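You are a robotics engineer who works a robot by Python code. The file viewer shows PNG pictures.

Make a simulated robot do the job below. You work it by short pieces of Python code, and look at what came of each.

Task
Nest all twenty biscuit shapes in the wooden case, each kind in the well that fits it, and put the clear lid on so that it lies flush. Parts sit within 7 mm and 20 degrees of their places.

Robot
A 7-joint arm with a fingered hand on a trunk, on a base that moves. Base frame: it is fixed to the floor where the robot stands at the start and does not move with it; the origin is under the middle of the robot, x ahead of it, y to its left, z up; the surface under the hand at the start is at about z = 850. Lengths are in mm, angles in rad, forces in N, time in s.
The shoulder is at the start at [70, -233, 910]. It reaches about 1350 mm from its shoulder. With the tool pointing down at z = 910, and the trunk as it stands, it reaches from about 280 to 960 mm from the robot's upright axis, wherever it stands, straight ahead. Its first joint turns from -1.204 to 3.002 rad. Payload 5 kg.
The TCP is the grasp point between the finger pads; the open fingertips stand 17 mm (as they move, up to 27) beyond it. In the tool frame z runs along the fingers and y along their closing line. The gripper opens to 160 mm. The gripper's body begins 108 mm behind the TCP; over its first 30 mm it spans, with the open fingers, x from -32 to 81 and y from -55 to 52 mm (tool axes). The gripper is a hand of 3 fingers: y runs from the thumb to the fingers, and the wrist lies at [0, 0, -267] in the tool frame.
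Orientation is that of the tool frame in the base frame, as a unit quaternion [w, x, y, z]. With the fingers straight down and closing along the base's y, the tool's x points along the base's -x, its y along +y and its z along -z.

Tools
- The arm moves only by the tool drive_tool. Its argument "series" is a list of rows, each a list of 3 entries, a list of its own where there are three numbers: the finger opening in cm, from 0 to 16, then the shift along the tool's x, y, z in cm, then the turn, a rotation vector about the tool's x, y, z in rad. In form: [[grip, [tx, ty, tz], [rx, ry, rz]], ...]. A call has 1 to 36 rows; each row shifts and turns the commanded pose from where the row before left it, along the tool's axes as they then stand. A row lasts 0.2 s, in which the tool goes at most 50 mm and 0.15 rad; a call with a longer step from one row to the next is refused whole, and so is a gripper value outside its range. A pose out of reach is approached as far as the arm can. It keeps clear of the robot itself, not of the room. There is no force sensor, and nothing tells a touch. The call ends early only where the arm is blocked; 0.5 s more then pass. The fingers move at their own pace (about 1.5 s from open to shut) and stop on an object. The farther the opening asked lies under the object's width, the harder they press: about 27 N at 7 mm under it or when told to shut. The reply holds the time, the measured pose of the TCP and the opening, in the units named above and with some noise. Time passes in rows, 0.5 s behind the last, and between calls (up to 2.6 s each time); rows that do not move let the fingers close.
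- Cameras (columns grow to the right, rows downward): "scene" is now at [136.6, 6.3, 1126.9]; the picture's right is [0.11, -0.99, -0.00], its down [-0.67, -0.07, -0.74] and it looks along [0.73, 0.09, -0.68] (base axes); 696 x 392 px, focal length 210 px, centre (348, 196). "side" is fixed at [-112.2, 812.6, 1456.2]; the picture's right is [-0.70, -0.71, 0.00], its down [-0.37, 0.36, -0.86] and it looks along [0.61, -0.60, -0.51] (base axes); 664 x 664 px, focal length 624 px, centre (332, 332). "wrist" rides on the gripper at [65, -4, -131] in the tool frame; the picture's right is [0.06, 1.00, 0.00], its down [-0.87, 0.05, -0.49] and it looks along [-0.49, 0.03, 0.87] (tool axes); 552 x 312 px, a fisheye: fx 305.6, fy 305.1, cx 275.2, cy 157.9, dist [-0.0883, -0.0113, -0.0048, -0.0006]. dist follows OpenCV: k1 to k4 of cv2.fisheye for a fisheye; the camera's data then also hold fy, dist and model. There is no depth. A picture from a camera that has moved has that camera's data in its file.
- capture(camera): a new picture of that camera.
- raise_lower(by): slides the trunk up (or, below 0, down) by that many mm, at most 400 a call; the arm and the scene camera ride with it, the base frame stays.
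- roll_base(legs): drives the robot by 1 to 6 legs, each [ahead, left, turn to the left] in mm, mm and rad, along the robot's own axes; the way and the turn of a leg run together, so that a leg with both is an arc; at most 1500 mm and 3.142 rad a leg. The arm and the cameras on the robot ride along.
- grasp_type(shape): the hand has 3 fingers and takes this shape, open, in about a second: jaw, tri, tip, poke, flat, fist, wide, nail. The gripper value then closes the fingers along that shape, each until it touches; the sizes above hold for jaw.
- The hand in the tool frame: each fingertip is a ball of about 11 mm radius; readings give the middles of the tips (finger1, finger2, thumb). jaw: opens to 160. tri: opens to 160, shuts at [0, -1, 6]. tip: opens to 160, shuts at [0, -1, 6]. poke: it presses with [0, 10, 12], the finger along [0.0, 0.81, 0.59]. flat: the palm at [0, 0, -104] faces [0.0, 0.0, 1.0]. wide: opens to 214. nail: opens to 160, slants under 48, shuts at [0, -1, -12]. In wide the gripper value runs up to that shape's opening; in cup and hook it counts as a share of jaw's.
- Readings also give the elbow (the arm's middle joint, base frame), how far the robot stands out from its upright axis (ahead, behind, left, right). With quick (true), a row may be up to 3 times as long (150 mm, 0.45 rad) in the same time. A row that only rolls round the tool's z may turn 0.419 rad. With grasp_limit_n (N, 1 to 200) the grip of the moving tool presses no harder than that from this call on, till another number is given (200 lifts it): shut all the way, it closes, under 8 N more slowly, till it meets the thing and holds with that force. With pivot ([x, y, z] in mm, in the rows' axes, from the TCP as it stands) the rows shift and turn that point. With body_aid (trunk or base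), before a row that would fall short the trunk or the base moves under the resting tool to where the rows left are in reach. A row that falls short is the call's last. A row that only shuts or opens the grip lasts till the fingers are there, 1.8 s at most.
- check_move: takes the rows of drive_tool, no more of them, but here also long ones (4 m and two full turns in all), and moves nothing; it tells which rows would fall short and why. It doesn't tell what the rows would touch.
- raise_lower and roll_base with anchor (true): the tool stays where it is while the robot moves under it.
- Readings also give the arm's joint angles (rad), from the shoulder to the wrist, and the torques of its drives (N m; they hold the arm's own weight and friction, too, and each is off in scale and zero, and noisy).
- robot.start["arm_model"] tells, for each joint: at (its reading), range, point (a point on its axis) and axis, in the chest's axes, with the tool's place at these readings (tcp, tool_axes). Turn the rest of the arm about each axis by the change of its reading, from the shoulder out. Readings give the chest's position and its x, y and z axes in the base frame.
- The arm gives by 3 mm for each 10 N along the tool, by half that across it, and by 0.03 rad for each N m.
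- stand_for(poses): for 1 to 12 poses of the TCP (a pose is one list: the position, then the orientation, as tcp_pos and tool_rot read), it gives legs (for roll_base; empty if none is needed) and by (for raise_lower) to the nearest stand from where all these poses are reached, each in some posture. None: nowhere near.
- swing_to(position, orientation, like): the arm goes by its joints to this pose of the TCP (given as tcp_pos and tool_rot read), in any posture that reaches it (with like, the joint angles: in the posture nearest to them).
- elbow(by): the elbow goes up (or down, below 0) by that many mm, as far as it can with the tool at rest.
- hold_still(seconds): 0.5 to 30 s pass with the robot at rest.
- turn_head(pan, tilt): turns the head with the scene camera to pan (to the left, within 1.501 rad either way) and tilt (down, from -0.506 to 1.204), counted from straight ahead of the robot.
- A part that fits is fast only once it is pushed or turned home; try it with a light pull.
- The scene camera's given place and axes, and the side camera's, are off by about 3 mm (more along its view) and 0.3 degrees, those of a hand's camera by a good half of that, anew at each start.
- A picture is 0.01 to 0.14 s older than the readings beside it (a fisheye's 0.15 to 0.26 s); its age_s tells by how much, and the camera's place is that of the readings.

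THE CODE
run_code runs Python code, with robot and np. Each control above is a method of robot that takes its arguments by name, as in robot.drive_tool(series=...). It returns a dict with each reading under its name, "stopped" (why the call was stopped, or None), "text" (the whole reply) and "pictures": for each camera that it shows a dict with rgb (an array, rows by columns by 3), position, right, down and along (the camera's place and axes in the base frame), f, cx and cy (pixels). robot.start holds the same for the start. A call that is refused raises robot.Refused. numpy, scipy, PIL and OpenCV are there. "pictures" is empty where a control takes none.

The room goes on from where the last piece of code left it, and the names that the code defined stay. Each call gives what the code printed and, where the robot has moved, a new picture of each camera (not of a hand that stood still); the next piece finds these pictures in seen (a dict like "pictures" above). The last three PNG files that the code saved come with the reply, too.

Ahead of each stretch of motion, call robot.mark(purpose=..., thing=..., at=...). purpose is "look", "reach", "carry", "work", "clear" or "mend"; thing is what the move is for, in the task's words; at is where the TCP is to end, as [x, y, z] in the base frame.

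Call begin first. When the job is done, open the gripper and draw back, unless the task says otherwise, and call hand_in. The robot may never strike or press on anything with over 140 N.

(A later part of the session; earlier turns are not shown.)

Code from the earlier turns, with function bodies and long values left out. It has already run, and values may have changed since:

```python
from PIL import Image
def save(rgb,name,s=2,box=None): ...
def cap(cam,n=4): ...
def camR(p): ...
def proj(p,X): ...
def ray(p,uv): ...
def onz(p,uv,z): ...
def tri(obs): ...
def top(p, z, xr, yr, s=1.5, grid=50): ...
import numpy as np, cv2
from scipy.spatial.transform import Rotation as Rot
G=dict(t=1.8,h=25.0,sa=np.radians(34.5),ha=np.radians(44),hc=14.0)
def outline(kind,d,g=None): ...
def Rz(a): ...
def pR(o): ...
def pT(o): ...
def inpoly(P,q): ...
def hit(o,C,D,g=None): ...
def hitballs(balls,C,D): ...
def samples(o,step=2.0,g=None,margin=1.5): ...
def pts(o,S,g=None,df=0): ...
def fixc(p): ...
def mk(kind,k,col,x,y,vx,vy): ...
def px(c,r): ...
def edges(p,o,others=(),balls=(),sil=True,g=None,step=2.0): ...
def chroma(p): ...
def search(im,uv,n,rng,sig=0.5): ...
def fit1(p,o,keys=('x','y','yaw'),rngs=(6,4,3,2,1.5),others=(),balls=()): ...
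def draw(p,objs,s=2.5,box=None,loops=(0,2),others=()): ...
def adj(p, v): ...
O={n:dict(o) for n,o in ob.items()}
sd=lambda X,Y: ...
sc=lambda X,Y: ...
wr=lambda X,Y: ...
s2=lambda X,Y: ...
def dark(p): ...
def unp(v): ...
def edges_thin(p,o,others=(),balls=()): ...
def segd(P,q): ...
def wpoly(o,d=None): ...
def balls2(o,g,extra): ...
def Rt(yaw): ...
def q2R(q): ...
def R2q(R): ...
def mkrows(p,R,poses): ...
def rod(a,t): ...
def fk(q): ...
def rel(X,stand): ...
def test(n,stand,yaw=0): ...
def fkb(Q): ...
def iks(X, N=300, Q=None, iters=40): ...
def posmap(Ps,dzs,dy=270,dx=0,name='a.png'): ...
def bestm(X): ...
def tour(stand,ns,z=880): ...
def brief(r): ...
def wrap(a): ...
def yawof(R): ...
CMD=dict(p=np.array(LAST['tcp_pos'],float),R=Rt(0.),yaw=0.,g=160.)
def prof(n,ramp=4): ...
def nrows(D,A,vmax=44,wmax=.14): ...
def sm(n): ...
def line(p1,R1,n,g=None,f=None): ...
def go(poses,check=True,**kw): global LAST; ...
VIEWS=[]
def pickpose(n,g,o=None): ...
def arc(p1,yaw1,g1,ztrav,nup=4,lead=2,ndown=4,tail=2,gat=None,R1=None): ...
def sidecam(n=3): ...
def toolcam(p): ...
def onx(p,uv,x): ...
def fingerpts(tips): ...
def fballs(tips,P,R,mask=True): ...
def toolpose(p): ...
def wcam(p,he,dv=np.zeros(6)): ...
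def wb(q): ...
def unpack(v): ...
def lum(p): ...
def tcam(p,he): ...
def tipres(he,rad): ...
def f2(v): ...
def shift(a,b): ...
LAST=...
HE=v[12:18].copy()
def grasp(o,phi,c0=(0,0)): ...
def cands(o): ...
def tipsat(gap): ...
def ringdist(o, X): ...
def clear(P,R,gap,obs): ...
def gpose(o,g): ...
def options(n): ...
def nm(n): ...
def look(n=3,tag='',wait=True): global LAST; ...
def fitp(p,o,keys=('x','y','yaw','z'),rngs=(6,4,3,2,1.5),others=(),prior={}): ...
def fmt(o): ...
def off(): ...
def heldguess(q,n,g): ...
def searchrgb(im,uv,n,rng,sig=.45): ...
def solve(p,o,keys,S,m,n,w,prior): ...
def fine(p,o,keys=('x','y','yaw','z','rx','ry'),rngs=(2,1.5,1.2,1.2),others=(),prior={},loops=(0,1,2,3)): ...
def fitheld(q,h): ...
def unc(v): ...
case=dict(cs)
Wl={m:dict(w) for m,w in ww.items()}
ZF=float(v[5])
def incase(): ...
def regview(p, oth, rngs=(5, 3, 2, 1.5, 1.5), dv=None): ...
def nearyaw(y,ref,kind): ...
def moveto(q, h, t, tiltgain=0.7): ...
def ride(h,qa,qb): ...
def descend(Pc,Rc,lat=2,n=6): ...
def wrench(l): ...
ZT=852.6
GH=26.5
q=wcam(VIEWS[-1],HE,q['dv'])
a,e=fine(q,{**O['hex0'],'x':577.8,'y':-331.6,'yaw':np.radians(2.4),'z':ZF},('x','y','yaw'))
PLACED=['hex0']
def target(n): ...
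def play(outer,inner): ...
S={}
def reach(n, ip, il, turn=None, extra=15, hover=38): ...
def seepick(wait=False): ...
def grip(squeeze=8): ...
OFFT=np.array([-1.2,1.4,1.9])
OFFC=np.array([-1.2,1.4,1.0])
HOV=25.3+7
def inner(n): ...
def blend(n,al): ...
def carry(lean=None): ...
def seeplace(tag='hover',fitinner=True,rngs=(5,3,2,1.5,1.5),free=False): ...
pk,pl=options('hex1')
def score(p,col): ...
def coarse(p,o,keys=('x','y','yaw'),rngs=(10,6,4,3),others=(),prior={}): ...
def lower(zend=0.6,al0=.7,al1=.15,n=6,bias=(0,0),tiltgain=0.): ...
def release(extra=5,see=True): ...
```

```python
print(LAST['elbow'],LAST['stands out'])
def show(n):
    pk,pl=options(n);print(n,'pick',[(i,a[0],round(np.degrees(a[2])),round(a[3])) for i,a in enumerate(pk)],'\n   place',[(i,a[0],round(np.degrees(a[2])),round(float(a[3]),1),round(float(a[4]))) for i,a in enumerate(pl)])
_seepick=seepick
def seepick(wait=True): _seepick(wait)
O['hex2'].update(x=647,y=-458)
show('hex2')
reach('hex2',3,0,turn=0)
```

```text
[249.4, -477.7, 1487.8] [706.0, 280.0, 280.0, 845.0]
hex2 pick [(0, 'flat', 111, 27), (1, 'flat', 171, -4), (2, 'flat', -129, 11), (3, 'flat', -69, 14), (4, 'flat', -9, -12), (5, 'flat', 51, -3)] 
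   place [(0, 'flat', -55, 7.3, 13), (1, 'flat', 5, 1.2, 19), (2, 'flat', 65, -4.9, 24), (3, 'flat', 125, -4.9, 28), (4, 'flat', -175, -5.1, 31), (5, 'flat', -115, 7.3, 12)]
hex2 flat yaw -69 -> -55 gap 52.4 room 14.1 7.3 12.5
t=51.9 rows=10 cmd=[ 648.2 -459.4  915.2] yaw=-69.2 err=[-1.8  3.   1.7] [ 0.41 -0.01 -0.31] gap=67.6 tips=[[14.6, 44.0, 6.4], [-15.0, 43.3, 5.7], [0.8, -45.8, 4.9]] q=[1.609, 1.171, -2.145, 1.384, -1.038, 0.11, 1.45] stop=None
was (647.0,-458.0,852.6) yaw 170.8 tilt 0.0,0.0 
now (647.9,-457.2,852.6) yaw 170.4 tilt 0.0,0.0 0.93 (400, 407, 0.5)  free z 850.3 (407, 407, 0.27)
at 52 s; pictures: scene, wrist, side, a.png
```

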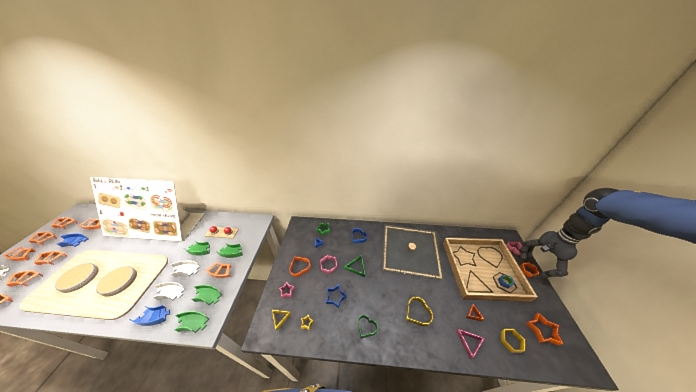

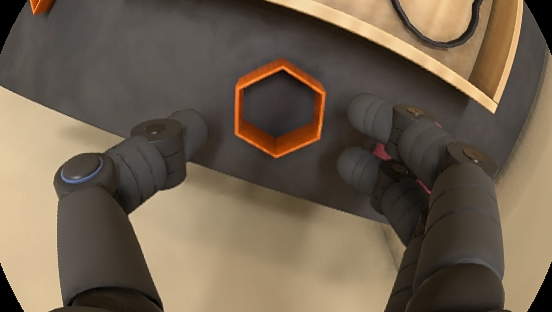

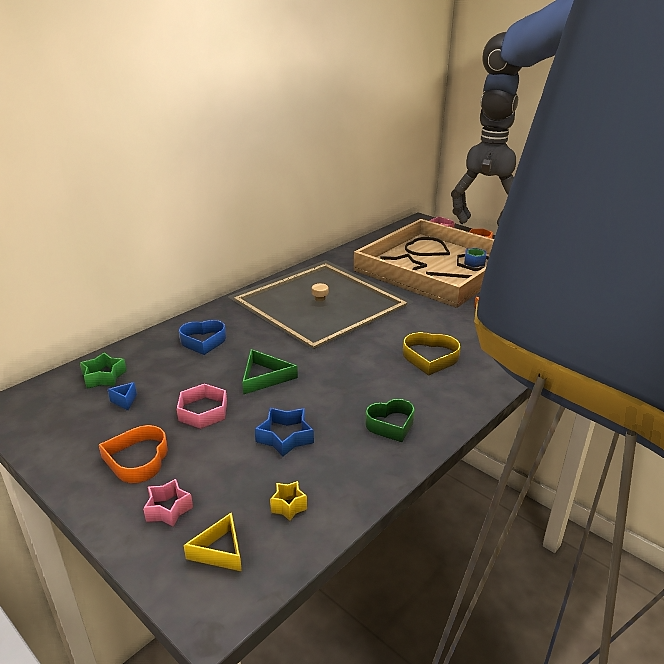

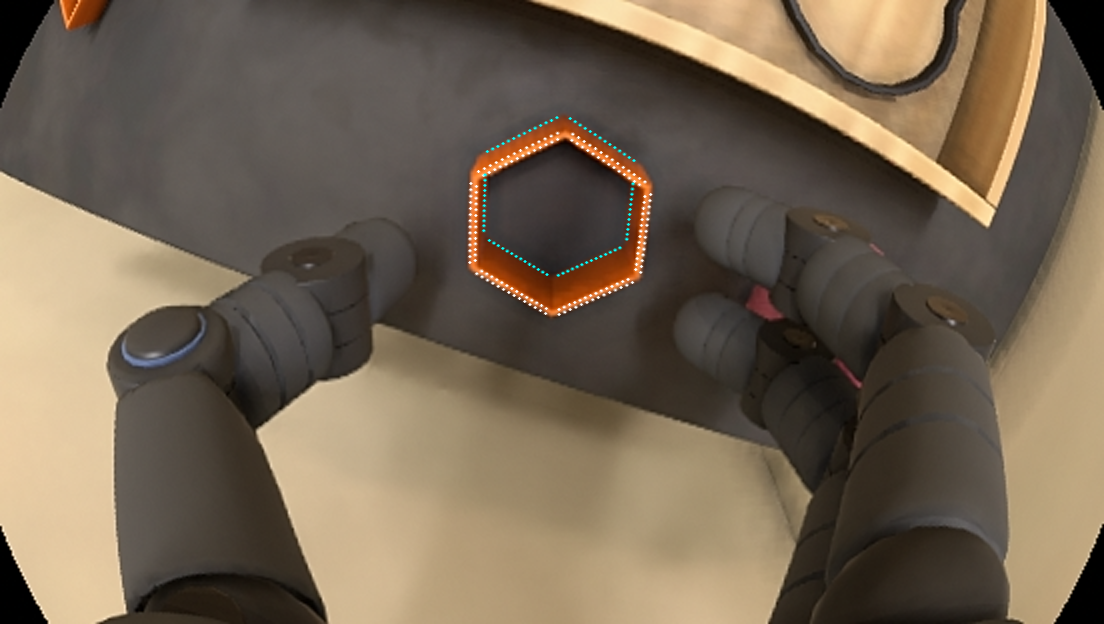

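```python
def seepick(wait=True):
    n=S['n'];q=look(2,'above '+n,wait=wait);oth=[o for m,o in O.items() if m!=n and np.hypot(o['x']-O[n]['x'],o['y']-O[n]['y'])<130]+[case]
    a,s=coarse(q,O[n],('x','y','yaw'),(8,5,3,2),others=oth);b,e=fine(q,a,('x','y','yaw'),others=oth);c,e2=fine(q,b,('x','y','yaw','z'),others=oth)
    b,e=fine(q,{**c,'z':ZT+.7*np.clip(c['z']-ZT,-3,3)},('x','y','yaw'),others=oth)
    print('was',fmt(O[n]),'now',fmt(b),round(s,2),e,' free z',round(c['z'],1),e2)
    S.update(q=q,a=b,ok=s>.6 and e is not None and e[0]>60 and np.hypot(b['x']-O[n]['x'],b['y']-O[n]['y'])<6)
    if not S['ok']: Image.fromarray(draw(q,[b],2,loops=(0,1,2,3))).save('a.png')
def grip(squeeze=8):
    n,g,q=S['n'],S['g'],S['q'];O[n]=S['a'];P,y=gpose(O[n],g);y=CMD['yaw']+wrap(y-CMD['yaw'])
    ps=descend(CMD['p']+P-q['P'],Rt(y),2,4);p,R=ps[-1][1:]
    r=go(ps+[(CMD['g'],p,R),(g['gap']-squeeze,p,R)],check=False)
    q=look(2,'gripped '+n,wait=False)
    h={**O[n],'rx':0.,'ry':0.}
    c=[coarse(q,{**h,'yaw':h['yaw']+np.radians(d)}) for d in(0,-7,7)];c.sort(key=lambda a:-a[1])
    b,e=fine(q,c[0][0],('x','y','yaw'),loops=(0,1));b2,e2=fine(q,b,('x','y','yaw','z'))
    b,e=fine(q,{**b2,'z':h['z']+.6*np.clip(b2['z']-h['z'],-2.5,2.5)},('x','y','yaw'),loops=(0,1));S['gh']=q['P'][2]-b['z']
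    print('gripped',fmt(b),round(c[0][1],2),e,'free z',round(b2['z'],1),'gh',round(S['gh'],1))
    S.update(q=q,h=b,ok=r['finger_gap']>g['gap']-6.5 and c[0][1]>.5)
    if not S['ok']: Image.fromarray(draw(q,[b],2,loops=(0,1,2,3))).save('b.png')
seepick(False)
assert S['ok']
grip()
assert S['ok']
carry()
```

```text
was (647.0,-458.0,852.6) yaw 170.8 tilt 0.0,0.0 now (648.2,-457.7,851.0) yaw 170.4 tilt 0.0,0.0 0.92 (406, 407, 0.31)  free z 850.3 (407, 407, 0.27)
t=55.1 rows=7 cmd=[ 650.5 -459.9  877.5] yaw=-69.6 err=[-3.7  1.5  2.5] [ 0.16  0.03 -0.15] gap=50.0 tips=[[15.5, 35.5, 5.7], [-14.3, 36.1, 5.2], [0.2, -35.8, 5.0]] q=[1.538, 1.141, -2.136, 1.337, -0.983, 0.113, 1.45] stop=None
gripped (647.5,-457.8,851.7) yaw 169.6 tilt 0.0,0.0 0.98 (217, 346, 0.19) free z 852.2 gh 27.4
t=57.7 rows=11 cmd=[ 578.  -332.5  920.9] yaw=-55.4 err=[-2.1  0.9  1.5] [ 0.15  0.05 -0.26] gap=49.6 tips=[[15.5, 35.5, 5.7], [-14.6, 34.9, 5.8], [0.2, -35.8, 5.0]] q=[1.632, 1.232, -2.145, 1.742, -1.058, -0.066, 1.456] stop=None
reg [ 0.6 -0.5  0.6] [-0.06 -0.24 -0.06] [299, 28, 124, 7, 207] 0.09
held (576.7,-330.7,895.3) yaw 184.3 tilt 0.1,-0.1 0.94 (207, 341, 0.24) | 6dof (576.0,-330.4,895.8) yaw 184.0 tilt 0.4,1.2 (330, 340, 0.22)
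inner was (577.0,-330.8,862.3) yaw -56.6 tilt 0.0,0.0 now (576.6,-330.5,862.3) yaw -56.3 tilt 0.0,0.0 0.74 (166, 175, 0.21)
well (576.6,-330.3,862.3) yaw 4.9 tilt 0.0,0.0 play to inner 1.99 to rim 8.93 over floor 33.1
at 58 s; pictures: scene, wrist, side, c.png
```

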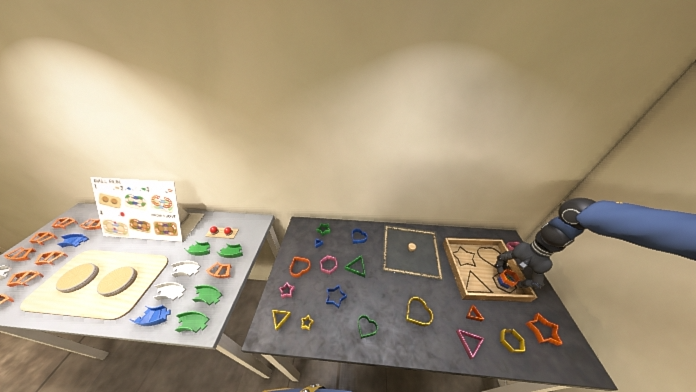

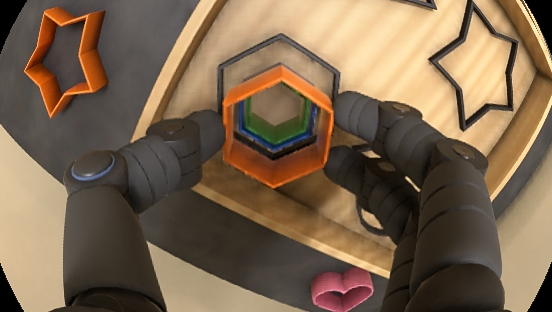

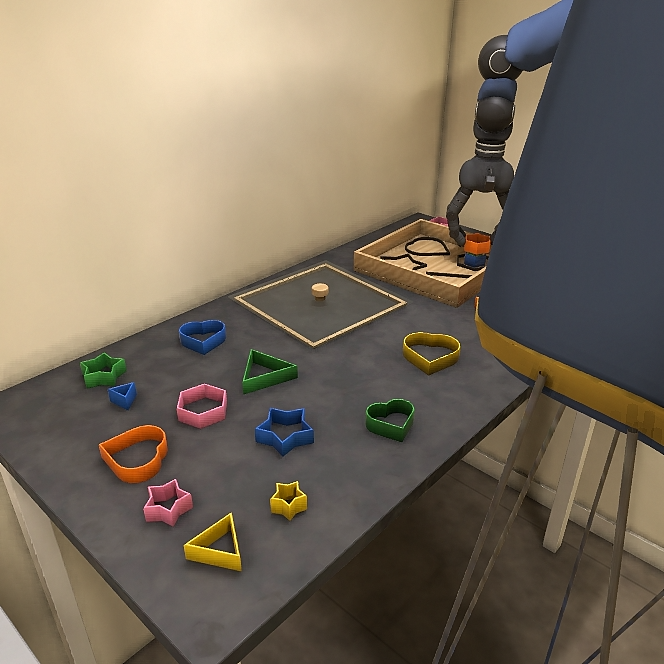

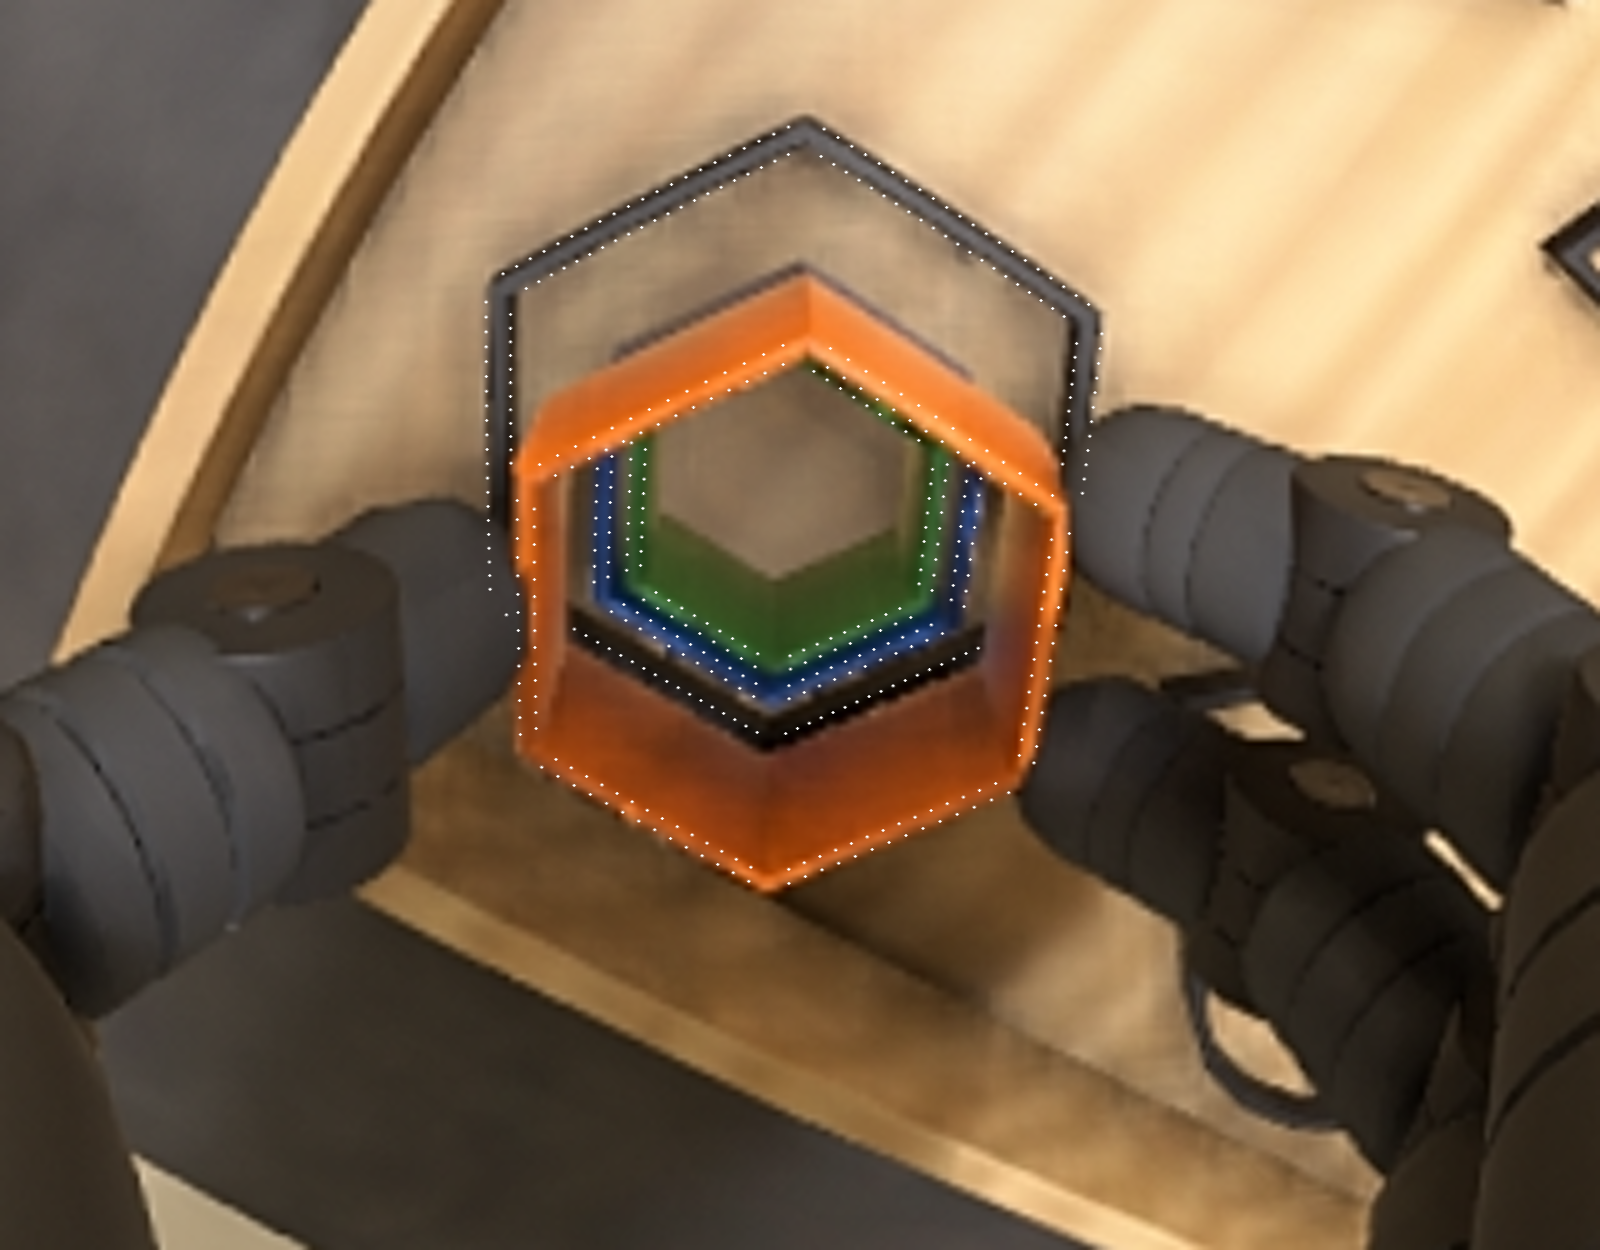

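```python
_lower=lower
def lower(**kw):
    h,c=S['h'],S['h6']
    if 'bias' not in kw: kw['bias']=(-.5*(c['x']-h['x']),-.5*(c['y']-h['y']))
    _lower(**kw)
lower(zend=.3)
assert S['ok']
release()
show('hex3')
reach('hex3',1,0,turn=0)
```

```text
entry corr [-0.1  0.3] final [  0.2   0.3 -32.8] [-0.  -0.   0.4] finger room 5.5
t=59.9 rows=7 cmd=[ 578.2 -332.3  888.2] yaw=-55.1 err=[-2.9  2.7  0.4] [ 0.26  0.25 -0.37] gap=49.6 tips=[[15.5, 35.5, 5.7], [-14.6, 34.9, 5.8], [0.2, -35.8, 5.0]] q=[1.562, 1.213, -2.122, 1.712, -1.016, -0.079, 1.445] stop=None
lag [-1.   1.6 -1.2]
reg [ 0.  -0.2  0.9] [-0.03 -0.25 -0.02] [308, 52, 123, 19, 157] 0.11
held (576.1,-329.6,862.2) yaw 183.9 tilt 0.1,-0.1 0.53 (213, 342, 0.18) | 6dof (575.5,-328.9,863.1) yaw 184.0 tilt 0.9,0.8 (292, 338, 0.17)
inner was (576.6,-330.5,862.3) yaw -56.3 tilt 0.0,0.0 now (575.6,-330.1,862.3) yaw -56.1 tilt 0.0,0.0 1.0 (206, 206, 0.24)
well (576.6,-330.3,862.3) yaw 4.9 tilt 0.0,0.0 play to inner 1.66 to rim 8.58 over floor -0.1
t=61.3 rows=1 cmd=[ 578.2 -332.3  888.2] yaw=-55.1 err=[-2.7  2.5  0.7] [ 0.26  0.25 -0.37] gap=55.6 tips=[[14.5, 38.9, 6.3], [-15.2, 39.6, 7.0], [0.6, -40.1, 4.2]] q=[1.562, 1.215, -2.122, 1.712, -1.014, -0.08, 1.445] stop=None
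reg [ 0.1 -0.3  1. ] [-0.04 -0.27 -0.04] [310, 56, 130, 18, 156] 0.12
released (575.9,-329.5,862.3) yaw 183.7 tilt 0.0,0.0 (265, 313, 0.17) | 6dof (575.6,-329.0,862.9) yaw 183.7 tilt 0.7,0.5 (312, 313, 0.14)
hex3 pick [(0, 'flat', -144, 31), (1, 'flat', -84, 47), (2, 'flat', -24, 24), (3, 'flat', 36, 35), (4, 'flat', 96, 62), (5, 'flat', 156, 33)] 
   place [(0, 'flat', -55, 5.4, 12), (1, 'flat', 5, -1.3, 17), (2, 'flat', 65, -6.3, 23), (3, 'flat', 125, -6.3, 27), (4, 'flat', -175, -6.7, 29), (5, 'flat', -115, 5.4, 12)]
hex3 flat yaw -84 -> -55 gap 60.4 room 47.2 5.4 11.7
t=64.4 rows=13 cmd=[ 361.1 -269.3  915.2] yaw=-83.9 err=[-1.2  1.8  1.7] [-0.01  0.16 -0.07] gap=74.7 tips=[[15.3, 48.0, 6.7], [-14.3, 48.0, 6.7], [-0.5, -50.0, 4.9]] q=[1.494, 1.504, -2.1, 2.189, -1.063, -0.344, 2.059] stop=None
was (359.9,-267.9,852.6) yaw -83.9 tilt 0.0,0.0 now (362.5,-269.3,851.9) yaw -83.1 tilt 0.0,0.0 0.96 (460, 479, 0.28)  free z 851.6 (461, 479, 0.28)
at 65 s; pictures: scene, wrist, side, c.png
```

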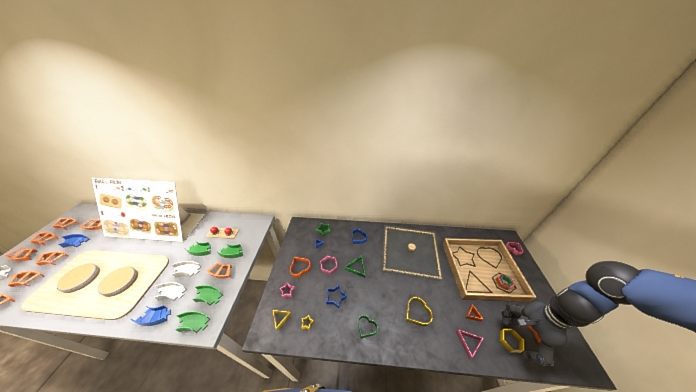

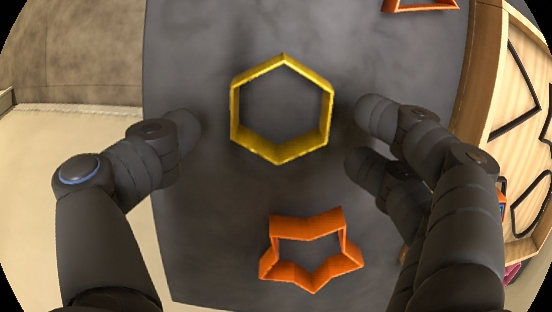

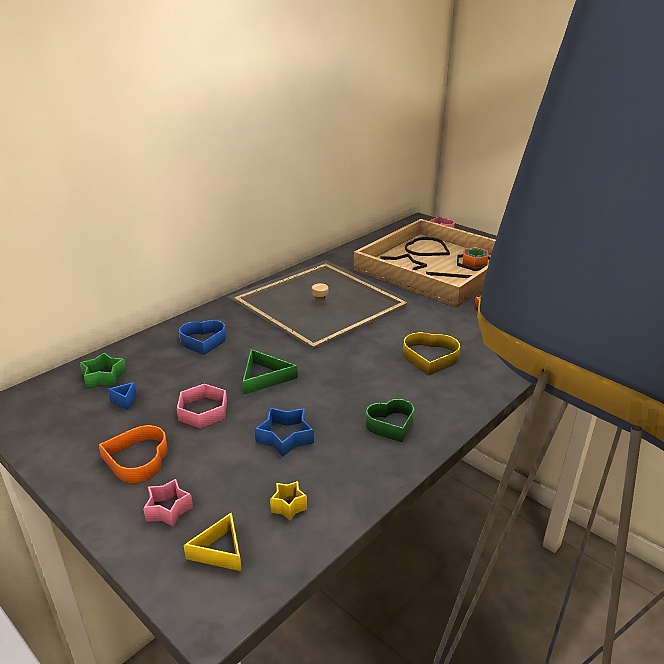

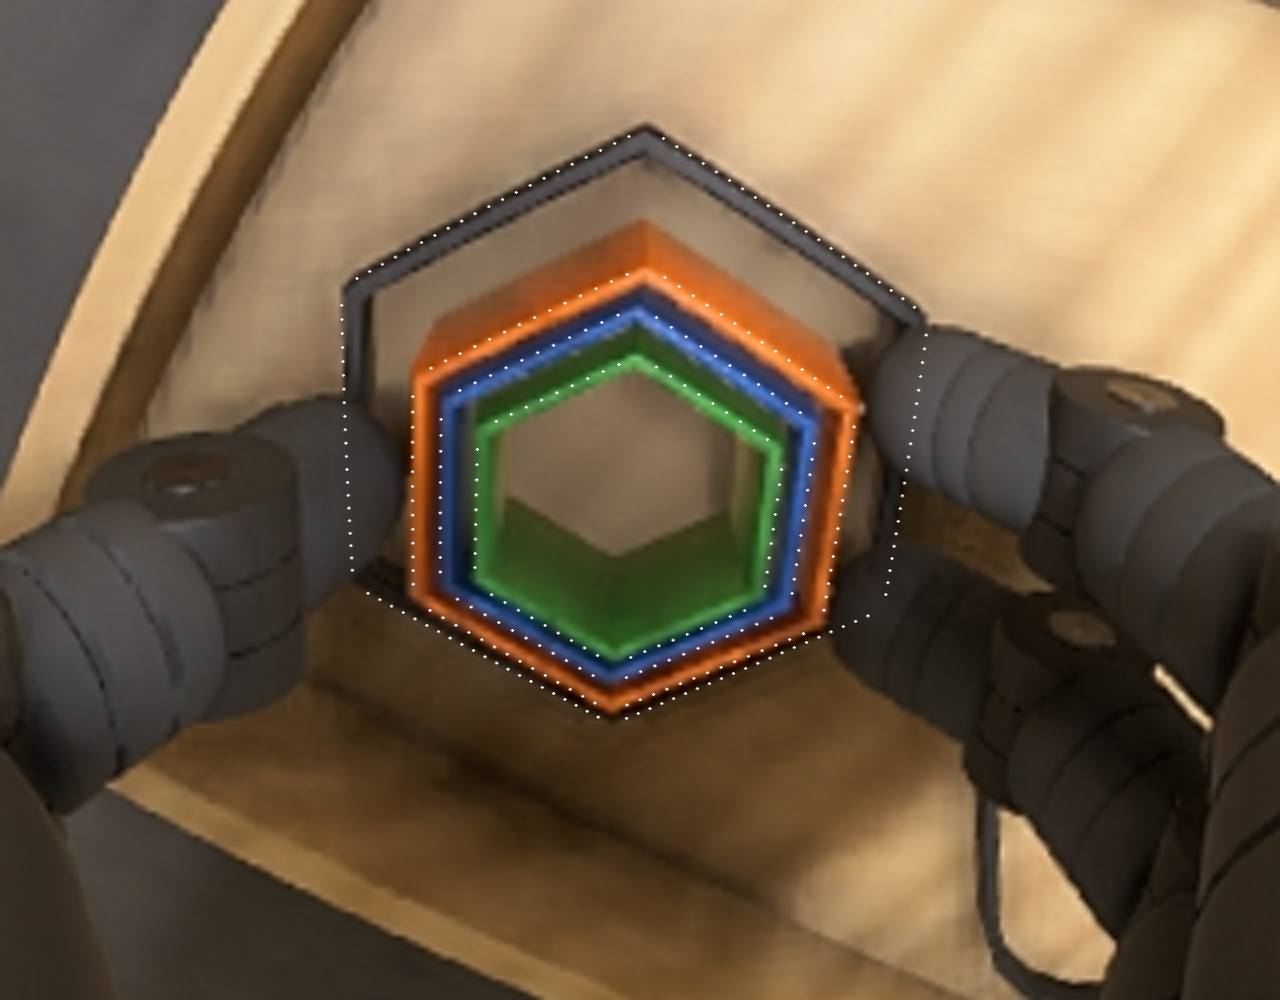

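```python
for V_ in VIEWS:
    if V_['tag'] in('released hex0','hover hex1','down hex1','released hex1','hover hex2','down hex2','released hex2'):
        ob_=V_['objs'];k=int(V_['tag'][-1]);q_=wcam(V_,HE)
        hh={**O['hex%d'%k],'z':894.5 if 'hover' in V_['tag'] else ZF+.5};hh['yaw']=O['hex%d'%k]['yaw']
        q_=regview(V_,[hh]+[O['hex%d'%j] for j in range(k)],(3,2,1.5),np.r_[0,0,0,0,-.003,0]);s=V_['tag']
        for j in range(k+('released' in s)):
            oth=[O['hex%d'%i] for i in range(k) if i!=j]+([hh] if j<k else [])
            a,_=coarse(q_,O['hex%d'%j],('x','y','yaw'),(4,3,2),others=oth);a,e=fine(q_,a,('x','y','yaw'),others=oth);s+=f" | {j}: {a['x']:.1f},{a['y']:.1f},{np.degrees(nearyaw(a['yaw'],0,'hex')):.1f}"
        print(s,q_['P'].round(1),(q_['P']-V_['cmd']['p']).round(1),np.degrees(Rot.from_matrix(q_['R']@V_['cmd']['R'].T).as_rotvec()).round(2))
```

```text
reg [0.1 0.2 0.5] [-0.06 -0.27  0.06] [277, 77, 141, 73, 153] 0.12
released hex0 | 0: 577.9,-331.8,2.3 [ 573.5 -331.5  886.1] [-1.6  2.   1.9] [ 0.12 -0.24  0.1 ]
reg [-0.1  0.4 -0.6] [-0.09 -0.21 -0.01] [313, 15, 123, 6, 201] 0.08
hover hex1 | 0: 577.6,-331.9,2.8 [ 576.1 -331.7  919.1] [-2.1  1.4  0.5] [-0.1  -0.31 -0.05]
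reg [ 0.1 -0.3 -0.2] [-0.13 -0.21  0.07] [302, 55, 129, 37, 158] 0.11
down hex1 | 0: 576.8,-331.0,3.7 [ 575.  -330.3  889.1] [-2.3  1.4  1.7] [ 0.09 -0.07 -0.  ]
reg [ 0.2 -0.3 -0.1] [-0.14 -0.19  0.07] [304, 59, 137, 37, 160] 0.11
released hex1 | 0: 576.8,-331.0,3.8 | 1: 576.9,-330.7,3.4 [ 575.1 -330.3  889.2] [-2.3  1.4  1.8] [ 0.08 -0.05 -0.01]
reg [ 0.5 -0.5  0.6] [-0.06 -0.24 -0.06] [299, 28, 143, 7, 207] 0.09
hover hex2 | 0: 576.7,-330.9,3.6 | 1: 576.6,-330.6,3.8 [ 576.6 -331.5  922.7] [-1.4  1.   1.7] [ 0.27 -0.11 -0.07]
reg [ 0.  -0.2  0.9] [-0.04 -0.25 -0.02] [308, 52, 118, 19, 157] 0.11
down hex2 | 0: 576.3,-330.8,4.1 | 1: 575.6,-330.1,3.9 [ 576.  -330.3  889.6] [-2.3  2.   1.4] [ 0.23 -0.09 -0.44]
reg [ 0.1 -0.3  1. ] [-0.05 -0.26 -0.04] [310, 56, 123, 18, 156] 0.11
released hex2 | 0: 576.4,-330.7,4.1 | 1: 575.7,-330.1,3.9 | 2: 575.9,-329.5,3.7 [ 576.1 -330.3  889.8] [-2.1  2.   1.6] [ 0.22 -0.1  -0.45]
at 65 s; pictures: none, as the robot has not moved
```

```python
EDOWN=np.array([-2.2,1.8]);OFFC=np.array([-2.0,1.4,1.2])
def lower(zend=0.5,al0=.8,al1=.15,tiltgain=0.,ff=.7,stop=None):
    nme,q,h,c=S['n'],S['q'],S['h'],S['h6']
    eh=(q['P']-CMD['p'])[:2];b=np.clip(ff*(eh-EDOWN),-1,1)-.5*np.array([c['x']-h['x'],c['y']-h['y']])*(tiltgain==0)
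    te=blend(nme,al0);tf=blend(nme,al1);tf['z']=ZF+zend
    tf['x']+=b[0];tf['y']+=b[1];te['x']+=b[0]+.15;te['y']+=b[1]-.15
    Pe,Re,_,_=moveto(q,h,te,tiltgain);Pf,Rf,P2,R2=moveto(q,h,tf,tiltgain)
    print('err',eh.round(1),'entry corr',(Pe-CMD['p'])[:2].round(1),'final',(Pf-CMD['p']).round(1),np.degrees(Rot.from_matrix(Rf@CMD['R'].T).as_rotvec()).round(1),'finger room',round(clear(P2,R2,S['g']['gap']+5,[case]+incase()),1))
    p=CMD['p'];dz=Pf[2]-p[2];ps=[];re=Rot.from_matrix(Re@CMD['R'].T).as_rotvec();rf=Rot.from_matrix(Rf@CMD['R'].T).as_rotvec()
    fz=np.array([.03,.09,.17,.26,.36,.48,.61,.74,.86,.95,1.]) if O[nme]['k']>0 else np.array([.05,.18,.38,.6,.8,.94,1.])
    for i,s in enumerate(fz):
        z=h['z']+dz*s-ZF;w=np.clip((20-z)/10,0,1);a=min(1,(i+1)/2)
        xy=p[:2]+a*((1-w)*Pe[:2]+w*Pf[:2]-p[:2]);ps.append((CMD['g'],np.r_[xy,p[2]+dz*s],Rot.from_rotvec(a*((1-w)*re+w*rf)).as_matrix()@CMD['R']))
    e0=off();go(ps,check=False);de=off()-e0;print('lag',de.round(1))
    seeplace('down',rngs=(3,2,1.5));h6=S['h6'];print('err now',(S['q']['P']-CMD['p']).round(1))
    S['ok']=de[2]<2.5 and abs(h6['z']-S['h']['z'])<2.5 and S['h']['z']<ZF+zend+2.2 and np.hypot(h6['rx'],h6['ry'])<.06
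assert S['ok']
grip()
assert S['ok']
carry()
```

```text
t=67.5 rows=7 cmd=[ 364.2 -271.7  877.1] yaw=-83.1 err=[-2.   2.1  1.4] [ 0.24  0.1  -0.21] gap=57.5 tips=[[14.1, 40.0, 5.5], [-15.0, 39.1, 6.1], [0.2, -41.2, 5.0]] q=[1.428, 1.466, -2.119, 2.133, -0.969, -0.361, 2.012] stop=None
gripped (361.6,-268.9,852.3) yaw -83.1 tilt 0.0,0.0 0.85 (249, 414, 0.26) free z 852.6 gh 26.9
t=70.7 rows=14 cmd=[ 578.1 -330.9  920.2] yaw=-56.0 err=[-1.8  3.   1. ] [ 0.2  -0.11 -0.29] gap=57.5 tips=[[14.1, 40.0, 5.5], [-15.0, 39.1, 6.1], [0.2, -41.2, 5.0]] q=[1.527, 1.244, -2.018, 1.735, -1.089, -0.094, 1.454] stop=None
reg [ 0.2 -0.5 -0.3] [-0.1  -0.15  0.02] [315, 41, 128, 8, 205] 0.1
held (576.6,-329.4,894.3) yaw -55.8 tilt 0.0,-0.4 0.92 (241, 413, 0.24) | 6dof (575.9,-328.9,895.0) yaw -56.2 tilt 0.6,0.6 (389, 411, 0.31)
inner was (575.9,-329.5,862.3) yaw 183.7 tilt 0.0,0.0 now (576.9,-331.0,862.3) yaw 183.5 tilt 0.0,0.0 0.96 (131, 179, 0.2)
well (576.6,-330.3,862.3) yaw 4.9 tilt 0.0,0.0 play to inner 0.49 to rim 4.45 over floor 32.0
at 71 s; pictures: scene, wrist, side, c.png
```

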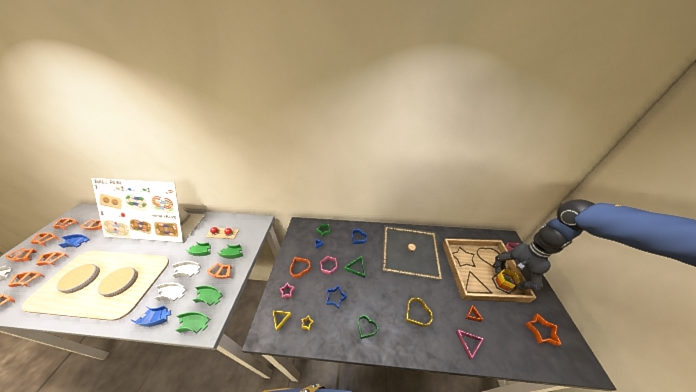

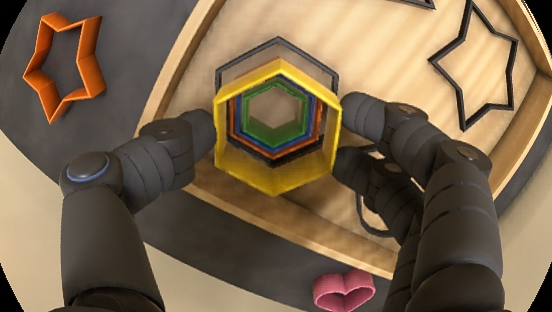

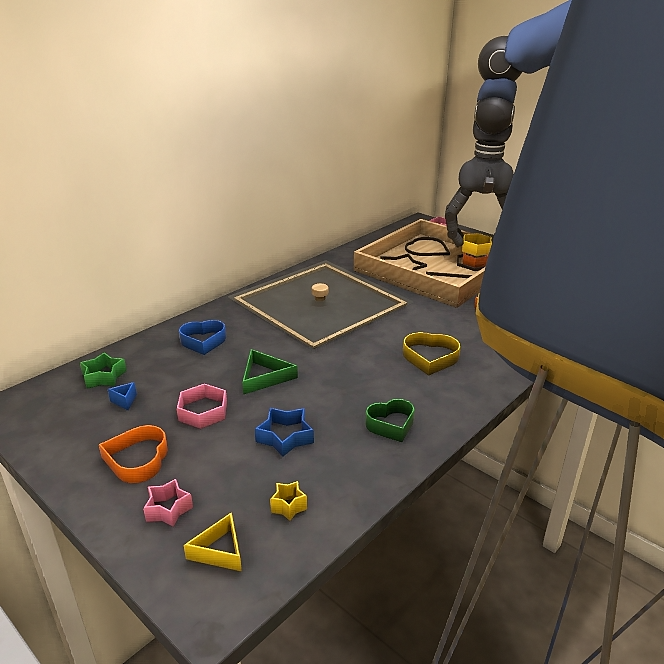

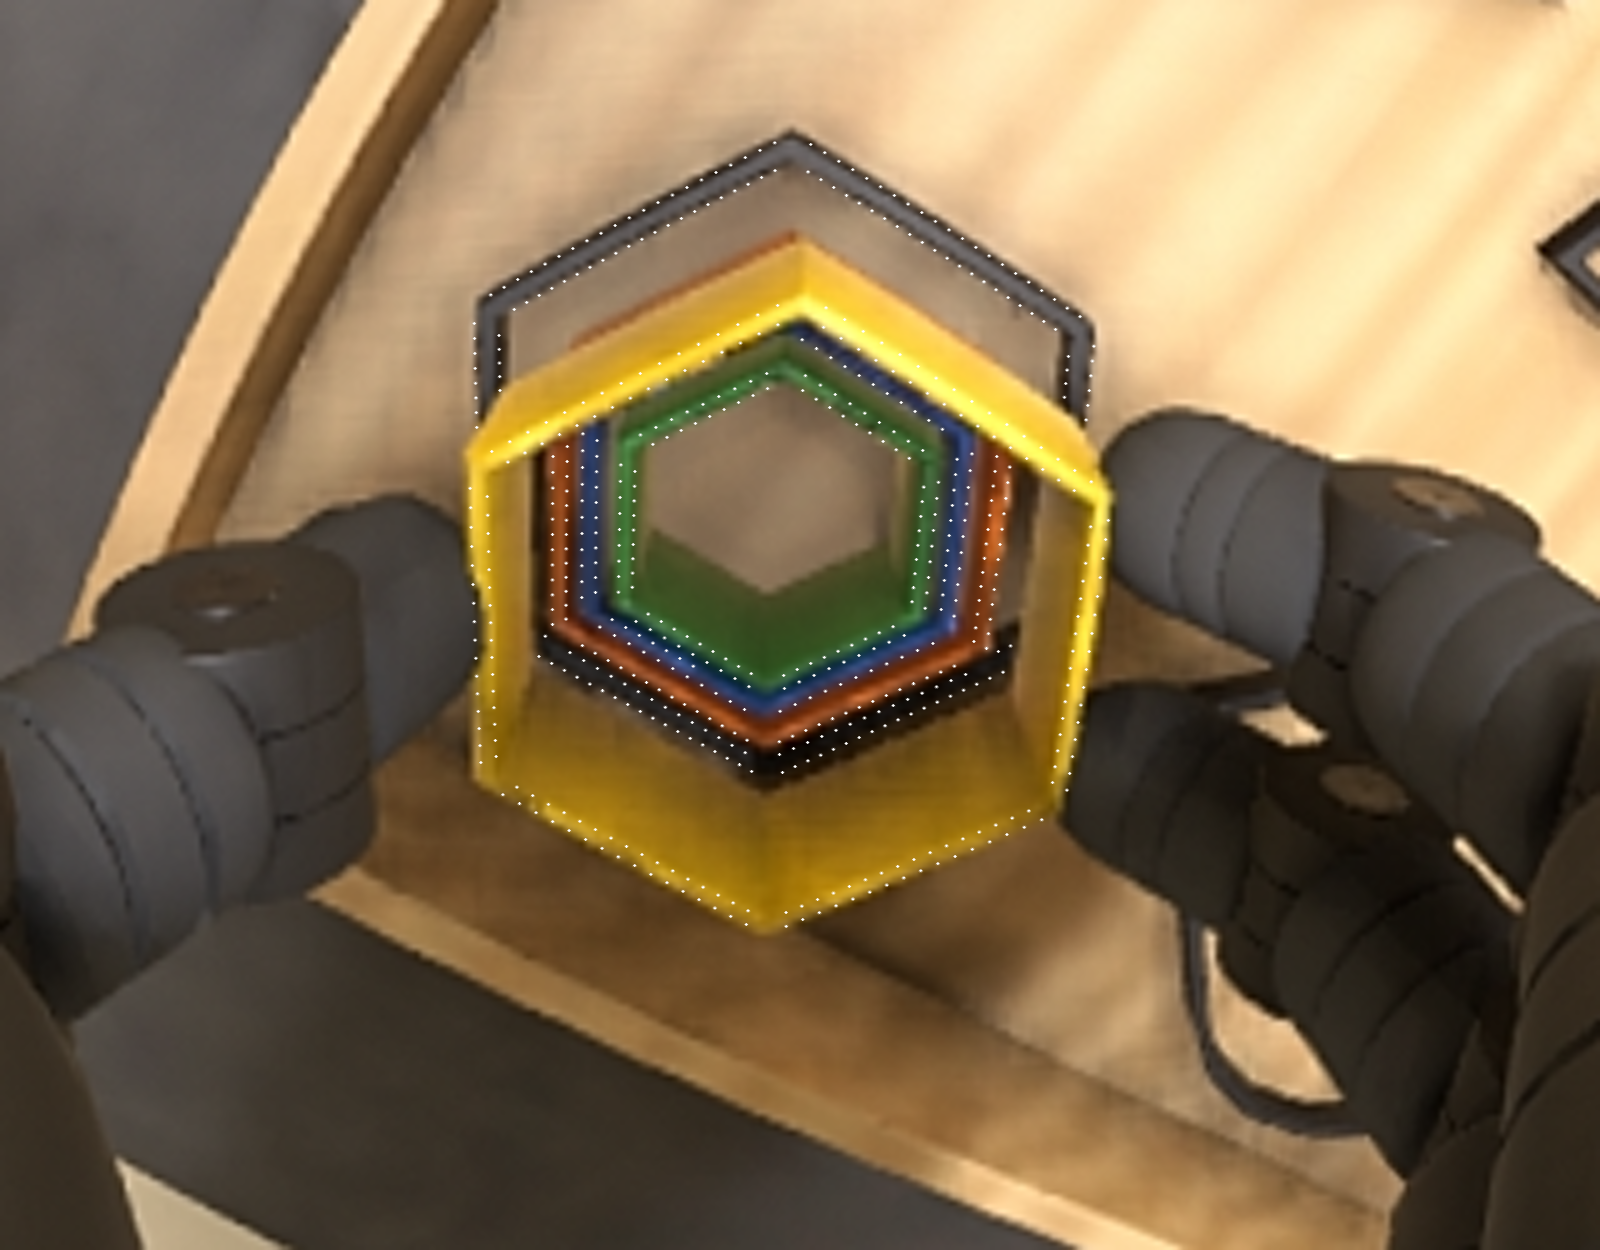

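```python
def radial(p): u=np.array(p[:2])-[25,35];return u/np.linalg.norm(u)
def lower(zend=0.5,al0=.85,al1=.15,tiltgain=0.,ff=.7,dyn=.7):
    nme,q,h,c=S['n'],S['q'],S['h'],S['h6']
    eh=(q['P']-CMD['p'])[:2];b=np.clip(ff*(eh-EDOWN),-1,1)-.5*np.array([c['x']-h['x'],c['y']-h['y']])*(tiltgain==0)
    te=blend(nme,al0);tf=blend(nme,al1);tf['z']=ZF+zend
    for t in(te,tf): t['x']+=b[0];t['y']+=b[1]
    Pe,Re,_,_=moveto(q,h,te,tiltgain);Pf,Rf,P2,R2=moveto(q,h,tf,tiltgain)
    print('err',eh.round(1),'entry corr',(Pe-CMD['p'])[:2].round(1),'final',(Pf-CMD['p']).round(1),np.degrees(Rot.from_matrix(Rf@CMD['R'].T).as_rotvec()).round(1),'finger room',round(clear(P2,R2,S['g']['gap']+5,[case]+[O[m] for m in PLACED if O[m]['kind']!=h['kind']]),1))
    p=CMD['p'];dz=Pf[2]-p[2];ps=[];re=Rot.from_matrix(Re@CMD['R'].T).as_rotvec();rf=Rot.from_matrix(Rf@CMD['R'].T).as_rotvec()
    fz=np.array([.03,.09,.17,.26,.36,.48,.61,.74,.86,.95,1.]) if O[nme]['k']>0 else np.array([.05,.18,.38,.6,.8,.94,1.])
    sp=np.diff(np.r_[0,fz]);sp=np.minimum(1,sp/.085);sp[-1]=0
    for i,s in enumerate(fz):
        z=h['z']+dz*s-ZF;w=np.clip((20-z)/10,0,1);a=min(1,(i+1)/2)
        xy=p[:2]+a*((1-w)*Pe[:2]+w*Pf[:2]-p[:2])+dyn*sp[i]*radial(p);ps.append((CMD['g'],np.r_[xy,p[2]+dz*s],Rot.from_rotvec(a*((1-w)*re+w*rf)).as_matrix()@CMD['R']))
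    e0=off();go(ps,check=False);de=off()-e0;print('lag',de.round(1))
    seeplace('down',rngs=(3,2,1.5));h6=S['h6'];print('err now',(S['q']['P']-CMD['p']).round(1))
    S['ok']=de[2]<2.5 and abs(h6['z']-S['h']['z'])<2.5 and S['h']['z']<ZF+zend+2.2 and np.hypot(h6['rx'],h6['ry'])<.06
lower()
```

```text
err [-1.9  1.6] entry corr [ 0.8 -1.9] final [  0.6  -1.4 -31.5] [-0.  -0.   0.5] finger room 5.3
t=73.9 rows=11 cmd=[ 578.7 -332.3  888.7] yaw=-55.5 err=[-1.7  0.1 -0.4] [ 0.31  0.1  -0.3 ] gap=57.5 tips=[[14.1, 40.0, 5.5], [-15.0, 39.1, 6.1], [0.2, -41.2, 5.0]] q=[1.475, 1.222, -2.019, 1.696, -1.038, -0.098, 1.429] stop=None
lag [ 0.3 -2.8 -1.6]
reg [ 0.1 -0.   0.7] [-0.08 -0.17 -0.  ] [299, 52, 100, 11, 158] 0.1
held (577.2,-331.3,862.9) yaw -55.5 tilt 0.1,-0.3 0.62 (260, 414, 0.16) | 6dof (577.0,-330.9,863.5) yaw -55.5 tilt 0.4,-0.2 (377, 412, 0.26)
inner was (576.9,-331.0,862.3) yaw 183.5 tilt 0.0,0.0 now (577.5,-331.4,862.3) yaw 184.3 tilt 0.0,0.0 0.93 (266, 269, 0.19)
well (576.6,-330.3,862.3) yaw 4.9 tilt 0.0,0.0 play to inner 2.01 to rim 4.38 over floor 0.6
err now [-1.9  1.1  1. ]
at 74 s; pictures: scene, wrist, side, c.png
```

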